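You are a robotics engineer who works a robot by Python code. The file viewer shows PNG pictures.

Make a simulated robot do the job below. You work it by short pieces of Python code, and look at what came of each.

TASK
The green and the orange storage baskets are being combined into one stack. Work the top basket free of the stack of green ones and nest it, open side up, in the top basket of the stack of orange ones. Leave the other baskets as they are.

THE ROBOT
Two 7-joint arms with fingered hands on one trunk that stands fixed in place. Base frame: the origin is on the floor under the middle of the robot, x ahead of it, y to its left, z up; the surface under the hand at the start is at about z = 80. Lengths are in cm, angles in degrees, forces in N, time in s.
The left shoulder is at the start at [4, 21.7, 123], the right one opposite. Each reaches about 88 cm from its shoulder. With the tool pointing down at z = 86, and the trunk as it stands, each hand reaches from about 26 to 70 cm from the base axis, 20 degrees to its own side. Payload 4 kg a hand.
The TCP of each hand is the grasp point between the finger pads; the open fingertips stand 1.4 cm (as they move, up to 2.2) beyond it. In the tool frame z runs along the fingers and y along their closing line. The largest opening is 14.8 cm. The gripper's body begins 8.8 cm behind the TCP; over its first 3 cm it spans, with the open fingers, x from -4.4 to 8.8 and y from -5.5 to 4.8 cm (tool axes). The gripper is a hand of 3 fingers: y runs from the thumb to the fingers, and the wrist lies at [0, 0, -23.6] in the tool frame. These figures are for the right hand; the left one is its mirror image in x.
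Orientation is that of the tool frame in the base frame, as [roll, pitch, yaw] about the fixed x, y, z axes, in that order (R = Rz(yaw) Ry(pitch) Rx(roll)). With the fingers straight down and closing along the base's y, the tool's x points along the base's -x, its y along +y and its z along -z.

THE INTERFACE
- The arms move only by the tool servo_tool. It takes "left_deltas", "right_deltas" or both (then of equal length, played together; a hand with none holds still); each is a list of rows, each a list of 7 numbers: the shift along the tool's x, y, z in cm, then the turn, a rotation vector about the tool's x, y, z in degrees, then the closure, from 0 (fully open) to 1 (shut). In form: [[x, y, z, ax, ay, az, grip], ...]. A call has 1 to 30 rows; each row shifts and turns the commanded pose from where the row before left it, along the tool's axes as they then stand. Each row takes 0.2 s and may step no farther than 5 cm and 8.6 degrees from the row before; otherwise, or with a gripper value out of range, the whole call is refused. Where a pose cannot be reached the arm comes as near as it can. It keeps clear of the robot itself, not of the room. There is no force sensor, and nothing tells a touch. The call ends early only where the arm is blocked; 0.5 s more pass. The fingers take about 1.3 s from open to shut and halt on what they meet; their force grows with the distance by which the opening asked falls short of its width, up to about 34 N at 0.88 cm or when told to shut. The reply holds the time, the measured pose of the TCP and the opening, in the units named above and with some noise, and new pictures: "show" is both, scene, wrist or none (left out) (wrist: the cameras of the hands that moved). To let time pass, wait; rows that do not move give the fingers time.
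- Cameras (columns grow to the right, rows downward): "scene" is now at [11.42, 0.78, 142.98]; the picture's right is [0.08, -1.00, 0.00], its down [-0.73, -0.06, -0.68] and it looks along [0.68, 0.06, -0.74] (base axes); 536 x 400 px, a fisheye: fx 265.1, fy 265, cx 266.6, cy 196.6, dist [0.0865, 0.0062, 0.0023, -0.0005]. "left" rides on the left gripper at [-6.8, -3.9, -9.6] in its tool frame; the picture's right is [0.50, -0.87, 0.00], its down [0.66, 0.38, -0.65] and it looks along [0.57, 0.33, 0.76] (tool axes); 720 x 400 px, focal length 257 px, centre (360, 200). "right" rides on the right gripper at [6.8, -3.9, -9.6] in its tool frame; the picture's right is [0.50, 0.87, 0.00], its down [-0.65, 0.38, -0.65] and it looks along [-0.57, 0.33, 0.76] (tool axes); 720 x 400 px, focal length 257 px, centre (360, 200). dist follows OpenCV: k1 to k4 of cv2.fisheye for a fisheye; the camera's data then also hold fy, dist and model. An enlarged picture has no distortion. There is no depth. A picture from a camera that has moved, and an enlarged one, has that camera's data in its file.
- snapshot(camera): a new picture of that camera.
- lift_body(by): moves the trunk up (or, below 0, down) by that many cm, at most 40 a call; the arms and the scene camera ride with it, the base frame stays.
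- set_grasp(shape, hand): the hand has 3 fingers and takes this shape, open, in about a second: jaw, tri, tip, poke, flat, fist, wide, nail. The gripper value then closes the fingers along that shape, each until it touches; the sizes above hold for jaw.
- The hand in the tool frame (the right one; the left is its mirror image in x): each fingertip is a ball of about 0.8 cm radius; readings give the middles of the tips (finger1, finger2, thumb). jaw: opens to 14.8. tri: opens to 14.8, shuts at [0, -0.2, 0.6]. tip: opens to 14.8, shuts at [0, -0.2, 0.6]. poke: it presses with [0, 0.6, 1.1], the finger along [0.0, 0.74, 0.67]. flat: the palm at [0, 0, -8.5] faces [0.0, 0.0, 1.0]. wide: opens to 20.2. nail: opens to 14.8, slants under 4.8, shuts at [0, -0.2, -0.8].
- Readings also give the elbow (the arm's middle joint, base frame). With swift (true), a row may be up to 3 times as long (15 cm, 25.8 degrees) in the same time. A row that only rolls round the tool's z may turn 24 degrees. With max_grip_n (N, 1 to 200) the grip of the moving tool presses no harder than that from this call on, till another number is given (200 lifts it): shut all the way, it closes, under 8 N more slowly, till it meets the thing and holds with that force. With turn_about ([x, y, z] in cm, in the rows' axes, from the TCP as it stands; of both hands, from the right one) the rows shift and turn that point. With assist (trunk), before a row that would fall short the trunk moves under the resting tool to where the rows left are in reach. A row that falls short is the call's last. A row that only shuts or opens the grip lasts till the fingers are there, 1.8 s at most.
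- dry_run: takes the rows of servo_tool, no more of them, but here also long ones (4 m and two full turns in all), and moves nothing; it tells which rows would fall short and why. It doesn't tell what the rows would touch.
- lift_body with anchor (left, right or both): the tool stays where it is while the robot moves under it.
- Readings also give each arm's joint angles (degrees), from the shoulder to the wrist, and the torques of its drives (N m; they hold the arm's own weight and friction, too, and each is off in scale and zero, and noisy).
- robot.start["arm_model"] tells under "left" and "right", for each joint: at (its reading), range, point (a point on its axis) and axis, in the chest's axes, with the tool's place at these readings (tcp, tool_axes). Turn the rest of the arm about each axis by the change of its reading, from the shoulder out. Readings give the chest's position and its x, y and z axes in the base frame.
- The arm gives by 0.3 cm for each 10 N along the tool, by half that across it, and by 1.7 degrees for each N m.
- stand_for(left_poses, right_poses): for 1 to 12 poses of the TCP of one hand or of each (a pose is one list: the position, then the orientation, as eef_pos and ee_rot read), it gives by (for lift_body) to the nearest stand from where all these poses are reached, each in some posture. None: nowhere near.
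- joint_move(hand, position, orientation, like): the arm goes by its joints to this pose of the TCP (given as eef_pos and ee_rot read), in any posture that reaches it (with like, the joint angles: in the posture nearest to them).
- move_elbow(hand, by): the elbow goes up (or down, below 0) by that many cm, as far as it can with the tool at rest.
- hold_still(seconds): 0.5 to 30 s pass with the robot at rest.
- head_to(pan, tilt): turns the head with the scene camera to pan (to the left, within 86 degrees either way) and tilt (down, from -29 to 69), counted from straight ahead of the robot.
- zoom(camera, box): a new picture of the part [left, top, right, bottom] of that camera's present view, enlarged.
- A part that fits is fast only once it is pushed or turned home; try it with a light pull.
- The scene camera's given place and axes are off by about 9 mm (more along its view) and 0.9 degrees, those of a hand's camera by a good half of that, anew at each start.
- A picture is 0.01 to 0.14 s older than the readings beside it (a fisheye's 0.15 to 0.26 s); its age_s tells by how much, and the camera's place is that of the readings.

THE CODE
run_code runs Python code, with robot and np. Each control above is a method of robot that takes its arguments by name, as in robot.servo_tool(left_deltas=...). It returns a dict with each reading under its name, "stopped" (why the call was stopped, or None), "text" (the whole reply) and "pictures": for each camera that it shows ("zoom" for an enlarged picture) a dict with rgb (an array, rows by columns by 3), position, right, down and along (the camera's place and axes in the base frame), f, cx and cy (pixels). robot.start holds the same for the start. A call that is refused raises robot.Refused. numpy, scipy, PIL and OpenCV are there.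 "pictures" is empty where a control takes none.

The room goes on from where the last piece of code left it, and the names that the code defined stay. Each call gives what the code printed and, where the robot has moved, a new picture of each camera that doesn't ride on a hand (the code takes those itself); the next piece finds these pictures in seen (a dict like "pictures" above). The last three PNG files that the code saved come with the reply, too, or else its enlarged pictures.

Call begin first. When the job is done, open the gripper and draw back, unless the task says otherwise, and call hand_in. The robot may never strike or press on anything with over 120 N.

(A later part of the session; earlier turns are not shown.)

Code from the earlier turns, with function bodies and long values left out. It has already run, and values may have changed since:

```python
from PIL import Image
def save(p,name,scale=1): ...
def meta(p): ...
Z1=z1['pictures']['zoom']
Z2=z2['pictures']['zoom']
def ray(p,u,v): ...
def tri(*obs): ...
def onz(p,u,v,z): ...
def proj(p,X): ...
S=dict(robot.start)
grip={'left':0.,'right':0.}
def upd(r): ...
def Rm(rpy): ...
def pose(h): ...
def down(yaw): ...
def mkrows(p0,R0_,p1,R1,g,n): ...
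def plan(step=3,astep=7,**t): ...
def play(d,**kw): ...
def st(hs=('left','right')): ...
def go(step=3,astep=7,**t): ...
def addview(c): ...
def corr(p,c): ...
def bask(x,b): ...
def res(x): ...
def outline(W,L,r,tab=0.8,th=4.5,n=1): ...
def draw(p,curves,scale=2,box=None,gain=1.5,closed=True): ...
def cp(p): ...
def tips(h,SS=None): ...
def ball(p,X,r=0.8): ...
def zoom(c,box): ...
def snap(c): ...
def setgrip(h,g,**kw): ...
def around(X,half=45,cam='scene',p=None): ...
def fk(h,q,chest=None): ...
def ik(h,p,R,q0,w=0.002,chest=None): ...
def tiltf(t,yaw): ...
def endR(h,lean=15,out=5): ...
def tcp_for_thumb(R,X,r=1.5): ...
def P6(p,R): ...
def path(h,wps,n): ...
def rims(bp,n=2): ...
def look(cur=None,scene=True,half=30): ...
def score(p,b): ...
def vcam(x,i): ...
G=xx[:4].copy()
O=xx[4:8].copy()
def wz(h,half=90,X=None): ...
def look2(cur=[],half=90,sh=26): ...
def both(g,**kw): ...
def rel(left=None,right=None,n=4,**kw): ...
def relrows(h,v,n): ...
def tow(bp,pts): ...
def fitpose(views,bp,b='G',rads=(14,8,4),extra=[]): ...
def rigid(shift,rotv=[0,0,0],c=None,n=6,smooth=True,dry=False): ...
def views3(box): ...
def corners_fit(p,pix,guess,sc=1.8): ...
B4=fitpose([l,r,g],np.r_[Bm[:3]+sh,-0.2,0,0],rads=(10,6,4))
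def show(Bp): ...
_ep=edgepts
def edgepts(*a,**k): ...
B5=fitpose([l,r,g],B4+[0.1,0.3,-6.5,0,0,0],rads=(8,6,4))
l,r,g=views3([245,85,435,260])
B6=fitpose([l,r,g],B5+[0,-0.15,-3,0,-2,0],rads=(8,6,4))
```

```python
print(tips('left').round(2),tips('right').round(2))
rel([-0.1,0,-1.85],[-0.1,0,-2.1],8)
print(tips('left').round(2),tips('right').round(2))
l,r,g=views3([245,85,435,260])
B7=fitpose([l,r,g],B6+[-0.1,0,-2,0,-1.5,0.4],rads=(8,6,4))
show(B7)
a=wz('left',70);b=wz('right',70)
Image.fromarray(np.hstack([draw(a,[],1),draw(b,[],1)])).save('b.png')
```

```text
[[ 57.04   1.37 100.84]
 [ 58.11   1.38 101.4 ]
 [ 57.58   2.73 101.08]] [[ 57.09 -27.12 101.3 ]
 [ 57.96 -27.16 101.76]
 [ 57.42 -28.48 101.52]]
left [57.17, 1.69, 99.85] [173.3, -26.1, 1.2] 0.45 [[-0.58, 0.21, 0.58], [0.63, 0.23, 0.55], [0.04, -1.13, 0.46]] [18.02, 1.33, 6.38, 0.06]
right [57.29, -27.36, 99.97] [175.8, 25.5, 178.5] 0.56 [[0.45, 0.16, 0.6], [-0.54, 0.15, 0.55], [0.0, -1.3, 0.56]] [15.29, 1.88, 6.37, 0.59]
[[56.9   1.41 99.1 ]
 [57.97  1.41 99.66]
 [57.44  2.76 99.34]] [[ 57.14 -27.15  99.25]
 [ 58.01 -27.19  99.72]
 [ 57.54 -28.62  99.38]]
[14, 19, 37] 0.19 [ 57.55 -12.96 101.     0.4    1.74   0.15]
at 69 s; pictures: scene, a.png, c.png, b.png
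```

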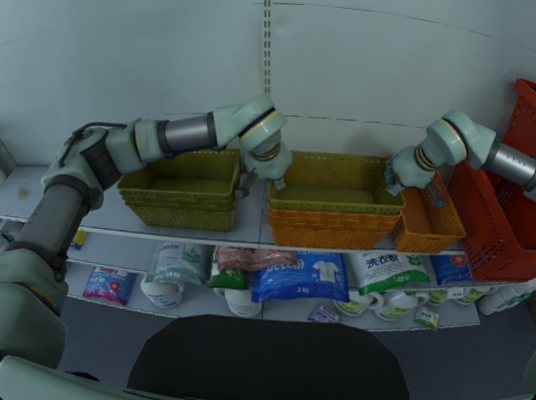

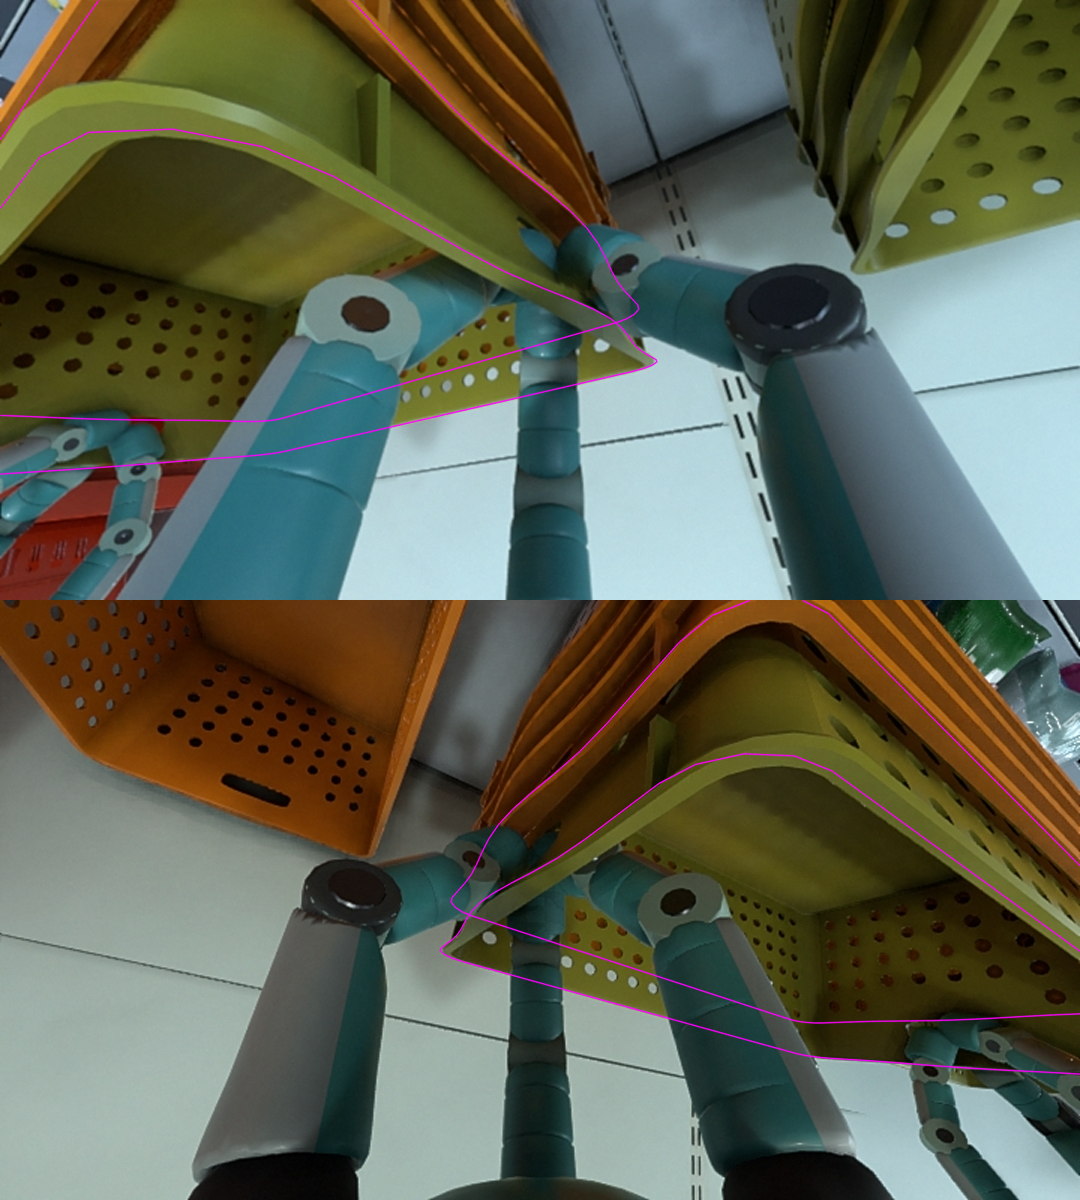

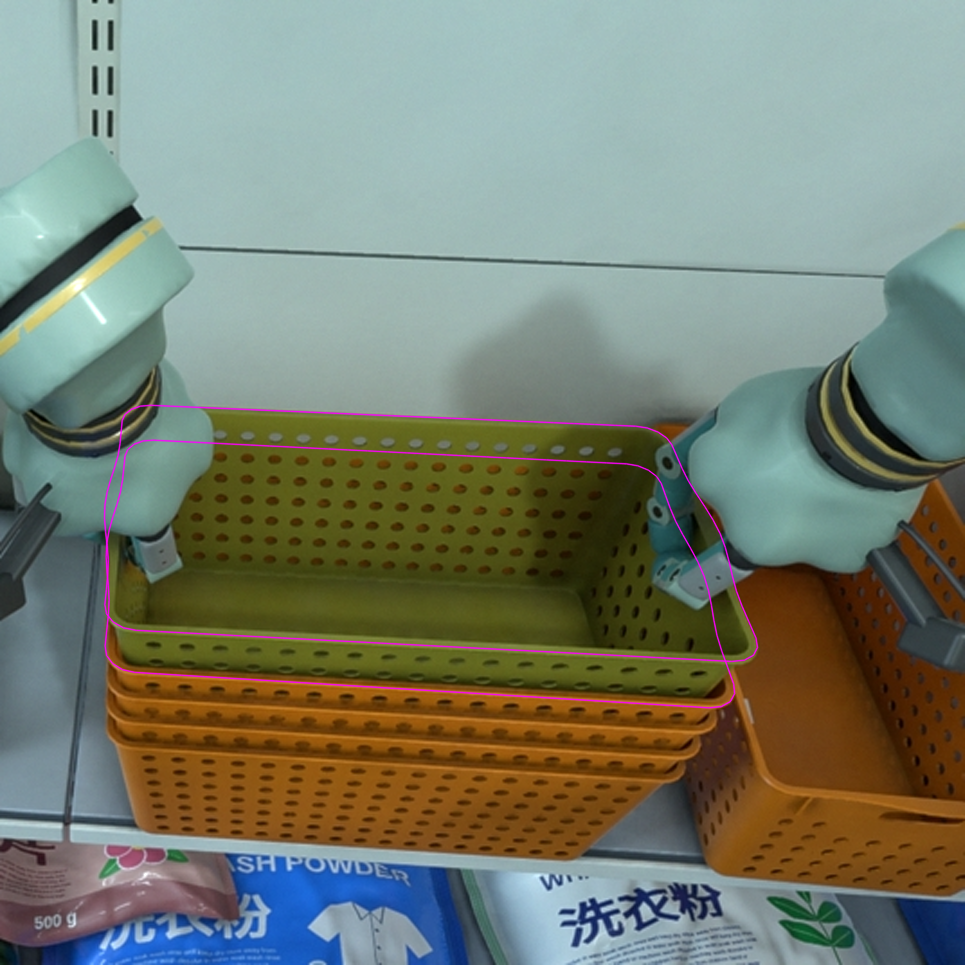

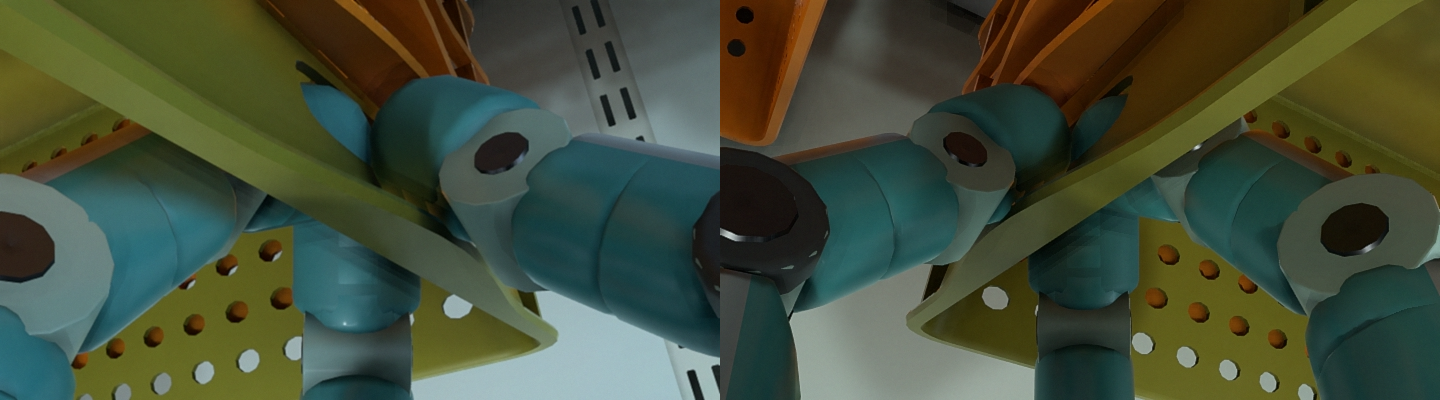

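```python
rows=[[0,0,0,0,0,0,float(a)] for a in (0.95,0.92,0.89,0.86,0.82,0.77,0.72,0.7)]
upd(robot.servo_tool(left_deltas=rows,right_deltas=rows));grip['left']=grip['right']=0.7
upd(robot.hold_still(seconds=0.6))
print(S['left_finger_gap'],S['right_finger_gap'],tips('left').round(2),tips('right').round(2))
l,r,g=views3([245,85,435,260])
B8=fitpose([l,r,g],np.r_[O[:2],100.3,O[3],0,0],rads=(8,6,4))
show(B8)
```

```text
4.37 4.61 [[ 55.06   0.03  98.39]
 [ 59.83   0.08 100.73]
 [ 57.6    4.59  99.06]] [[ 55.22 -25.84  98.37]
 [ 59.86 -25.91 100.67]
 [ 57.58 -30.36  99.23]]
[22, 16, 37] 0.2 [ 57.52 -13.01 100.22  -0.24   0.09  -0.03]
at 73 s; pictures: scene, a.png, c.png
```

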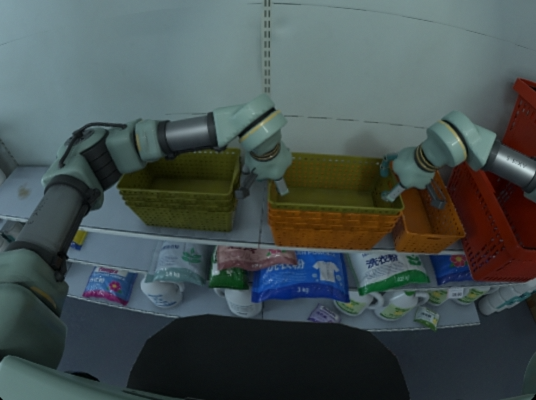

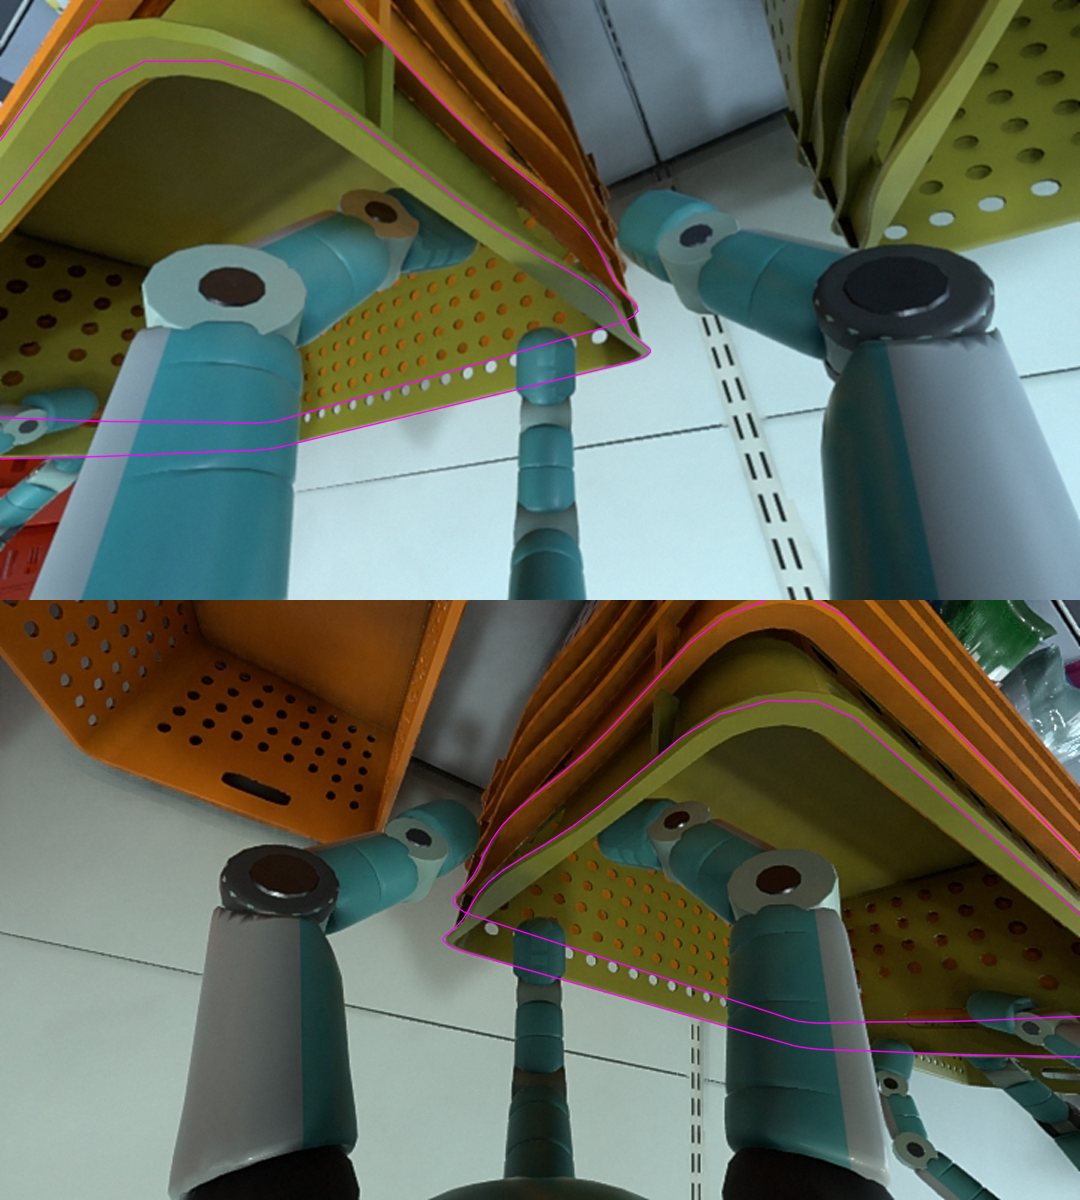

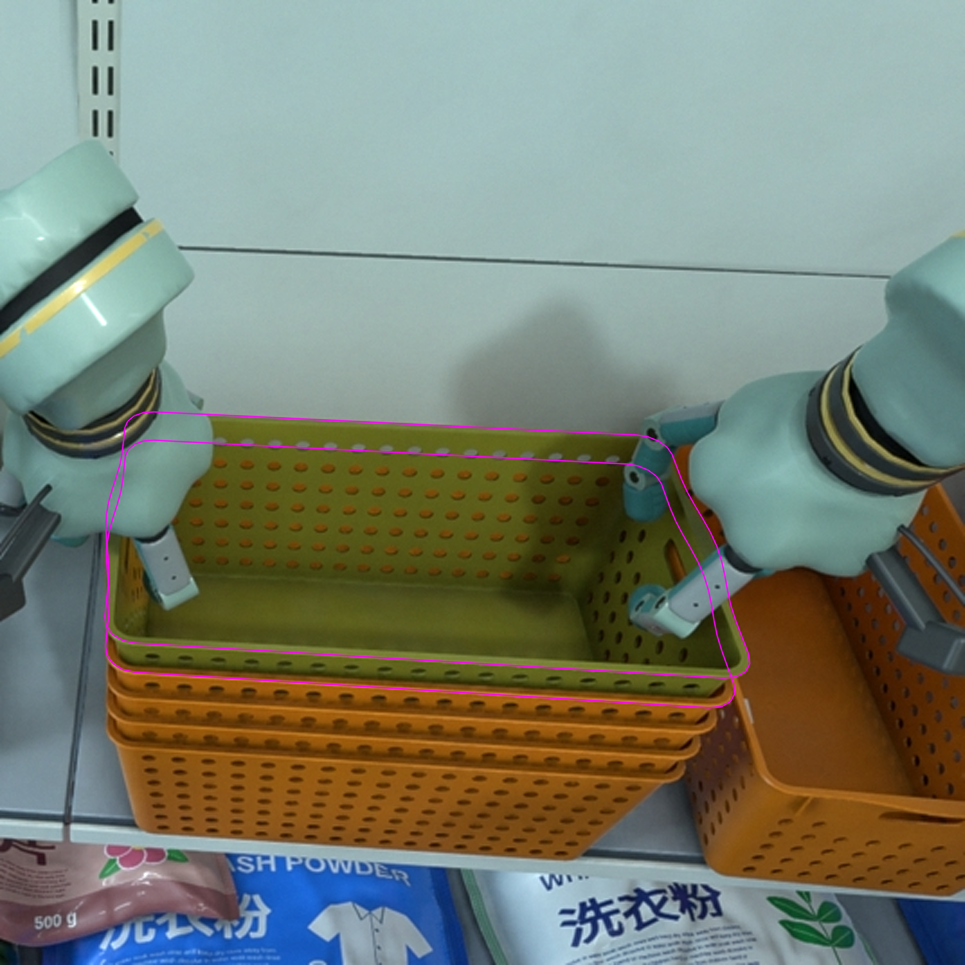

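```python
rel([0,0,5],[0,0,5],6)
rel([-3,0,12],[-3,0,12],7)
both(0.0,max_grip_n=200)
go(left=([46,26,122],endR('left',5,0)),right=([46,-24,124],endR('right',5,0)))
upd(robot.hold_still(seconds=2))
e1=zoom('scene',[100,125,260,245]);e2=zoom('scene',[255,135,475,265])
Image.fromarray(np.hstack([draw(Z1,[],1.35),draw(e1,[],1.35)])).save('a.png')
Image.fromarray(np.hstack([draw(Z2,[],1.35),draw(e2,[],1.35)])).save('b.png')
l=snap('left');r=snap('right')
Bf=fitpose([l,r,e2],B8,rads=(5,4))
Gf=fitpose([l,e1],np.r_[G-[0,0,2.1,0],0,0],rads=(5,4))
e3=zoom('scene',[260,145,415,255])
Image.fromarray(draw(e3,[],1.9)).save('c.png')
```

```text
left [57.36, 1.84, 104.93] [173.4, -26.0, 1.3] 4.37 [[-2.62, 1.53, 0.56], [2.69, 1.58, 0.55], [0.03, -3.01, 0.59]] [18.89, 0.34, 6.85, -0.04]
right [57.18, -27.49, 104.77] [175.6, 25.8, 178.5] 4.61 [[2.6, 1.45, 0.59], [-2.58, 1.51, 0.54], [-0.01, -3.01, 0.55]] [16.0, -0.99, 6.95, 0.36]
left [54.06, 1.84, 116.73] [173.5, -25.9, 1.2] 4.37 [[-2.62, 1.53, 0.56], [2.69, 1.58, 0.55], [0.03, -3.01, 0.59]] [18.16, -0.4, 6.4, -1.65]
right [54.19, -27.22, 116.86] [175.6, 25.8, 178.5] 4.61 [[2.6, 1.45, 0.59], [-2.58, 1.51, 0.54], [-0.01, -3.01, 0.55]] [15.43, -2.94, 6.17, -1.07]
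left 14.76 [[-7.1, 4.1, 0.63], [7.03, 4.11, 0.66], [0.08, -8.16, 0.63]] [[47.85, -2.48, 113.49], [60.57, -2.22, 119.64], [54.66, 9.85, 115.38]] [17.58, 0.27, 6.29, -1.53, -0.44, -0.44, -0.04]
right 14.72 [[7.06, 4.12, 0.59], [-7.07, 4.11, 0.64], [-0.05, -8.15, 0.6]] [[48.09, -22.94, 113.58], [60.83, -23.27, 119.69], [54.59, -35.34, 115.82]] [14.34, -2.42, 6.11, -0.68, -0.45, -0.39, 0.01]
left [46.14, 26.04, 121.95] [179.8, -5.2, 0.0] gap 14.76 q [115.7, 48.0, -84.7, 102.5, -122.2, 135.2, 97.3] elb [27.72, 46.86, 135.56]
right [45.94, -24.04, 124.36] [-179.8, 5.1, 179.8] gap 14.72 q [123.9, 44.7, -93.3, 100.3, -113.2, 129.0, 101.5] elb [27.58, -45.24, 139.01]
[38, 36, 59] 0.27 [ 57.31 -12.93 100.29   0.12  -0.43   0.02]
[65, 43] 0.25 [61.08 26.89 98.1  -0.   -0.06  0.04]
at 83 s; pictures: scene, a.png, b.png, c.png
```

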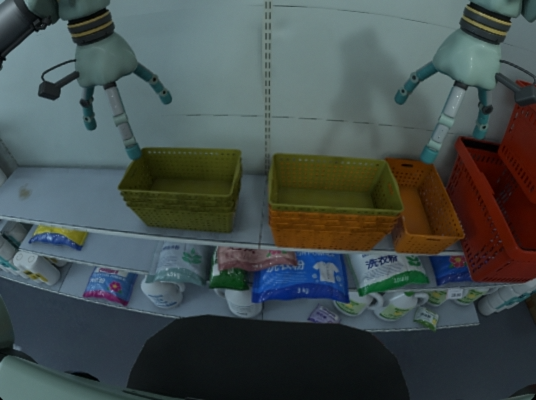

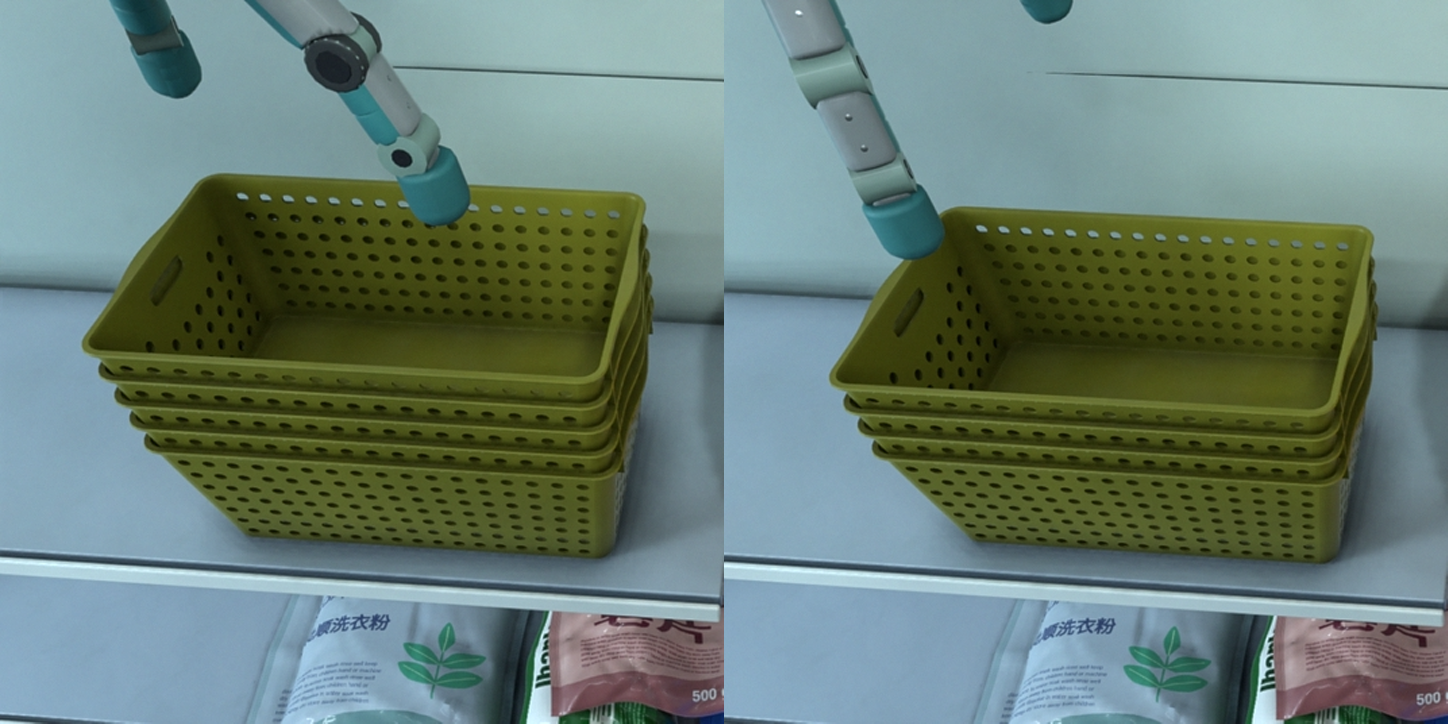

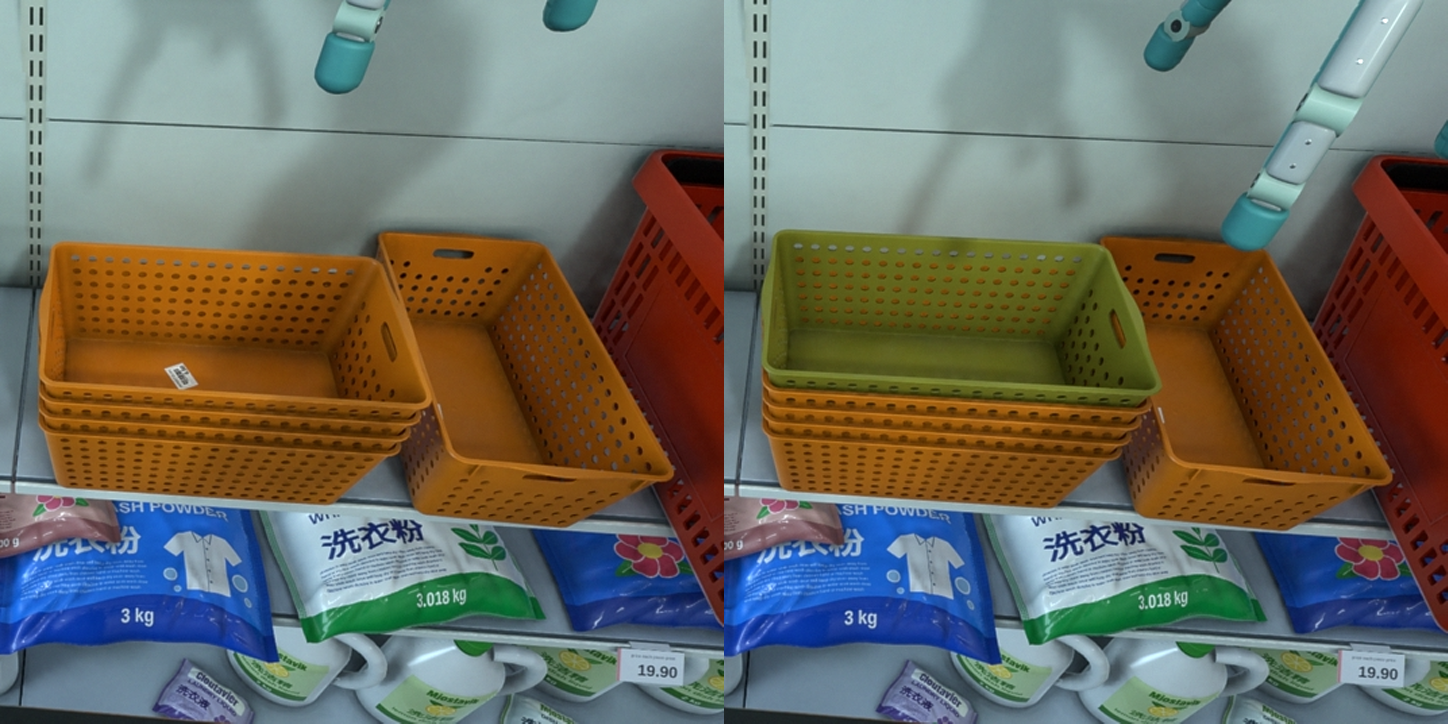

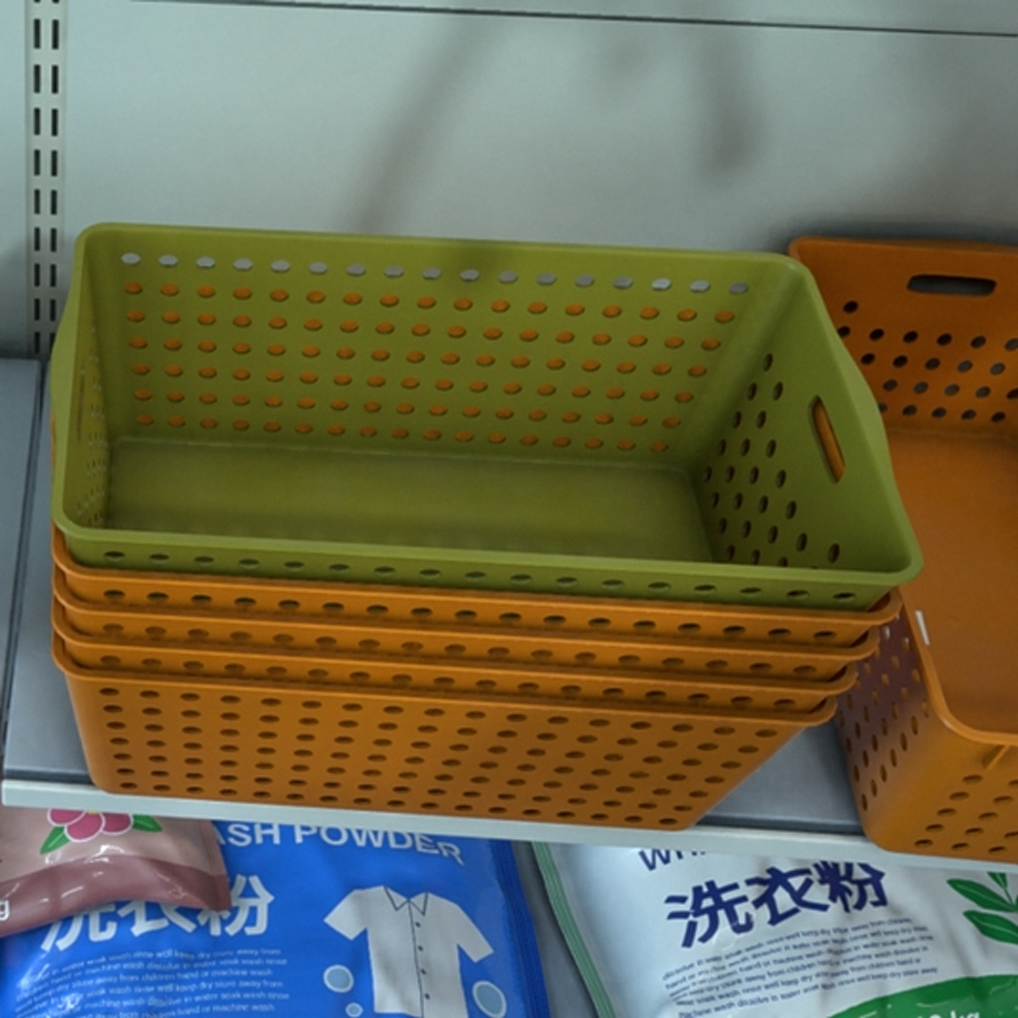

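Request:
hand_in()

```text
Handed in.
```

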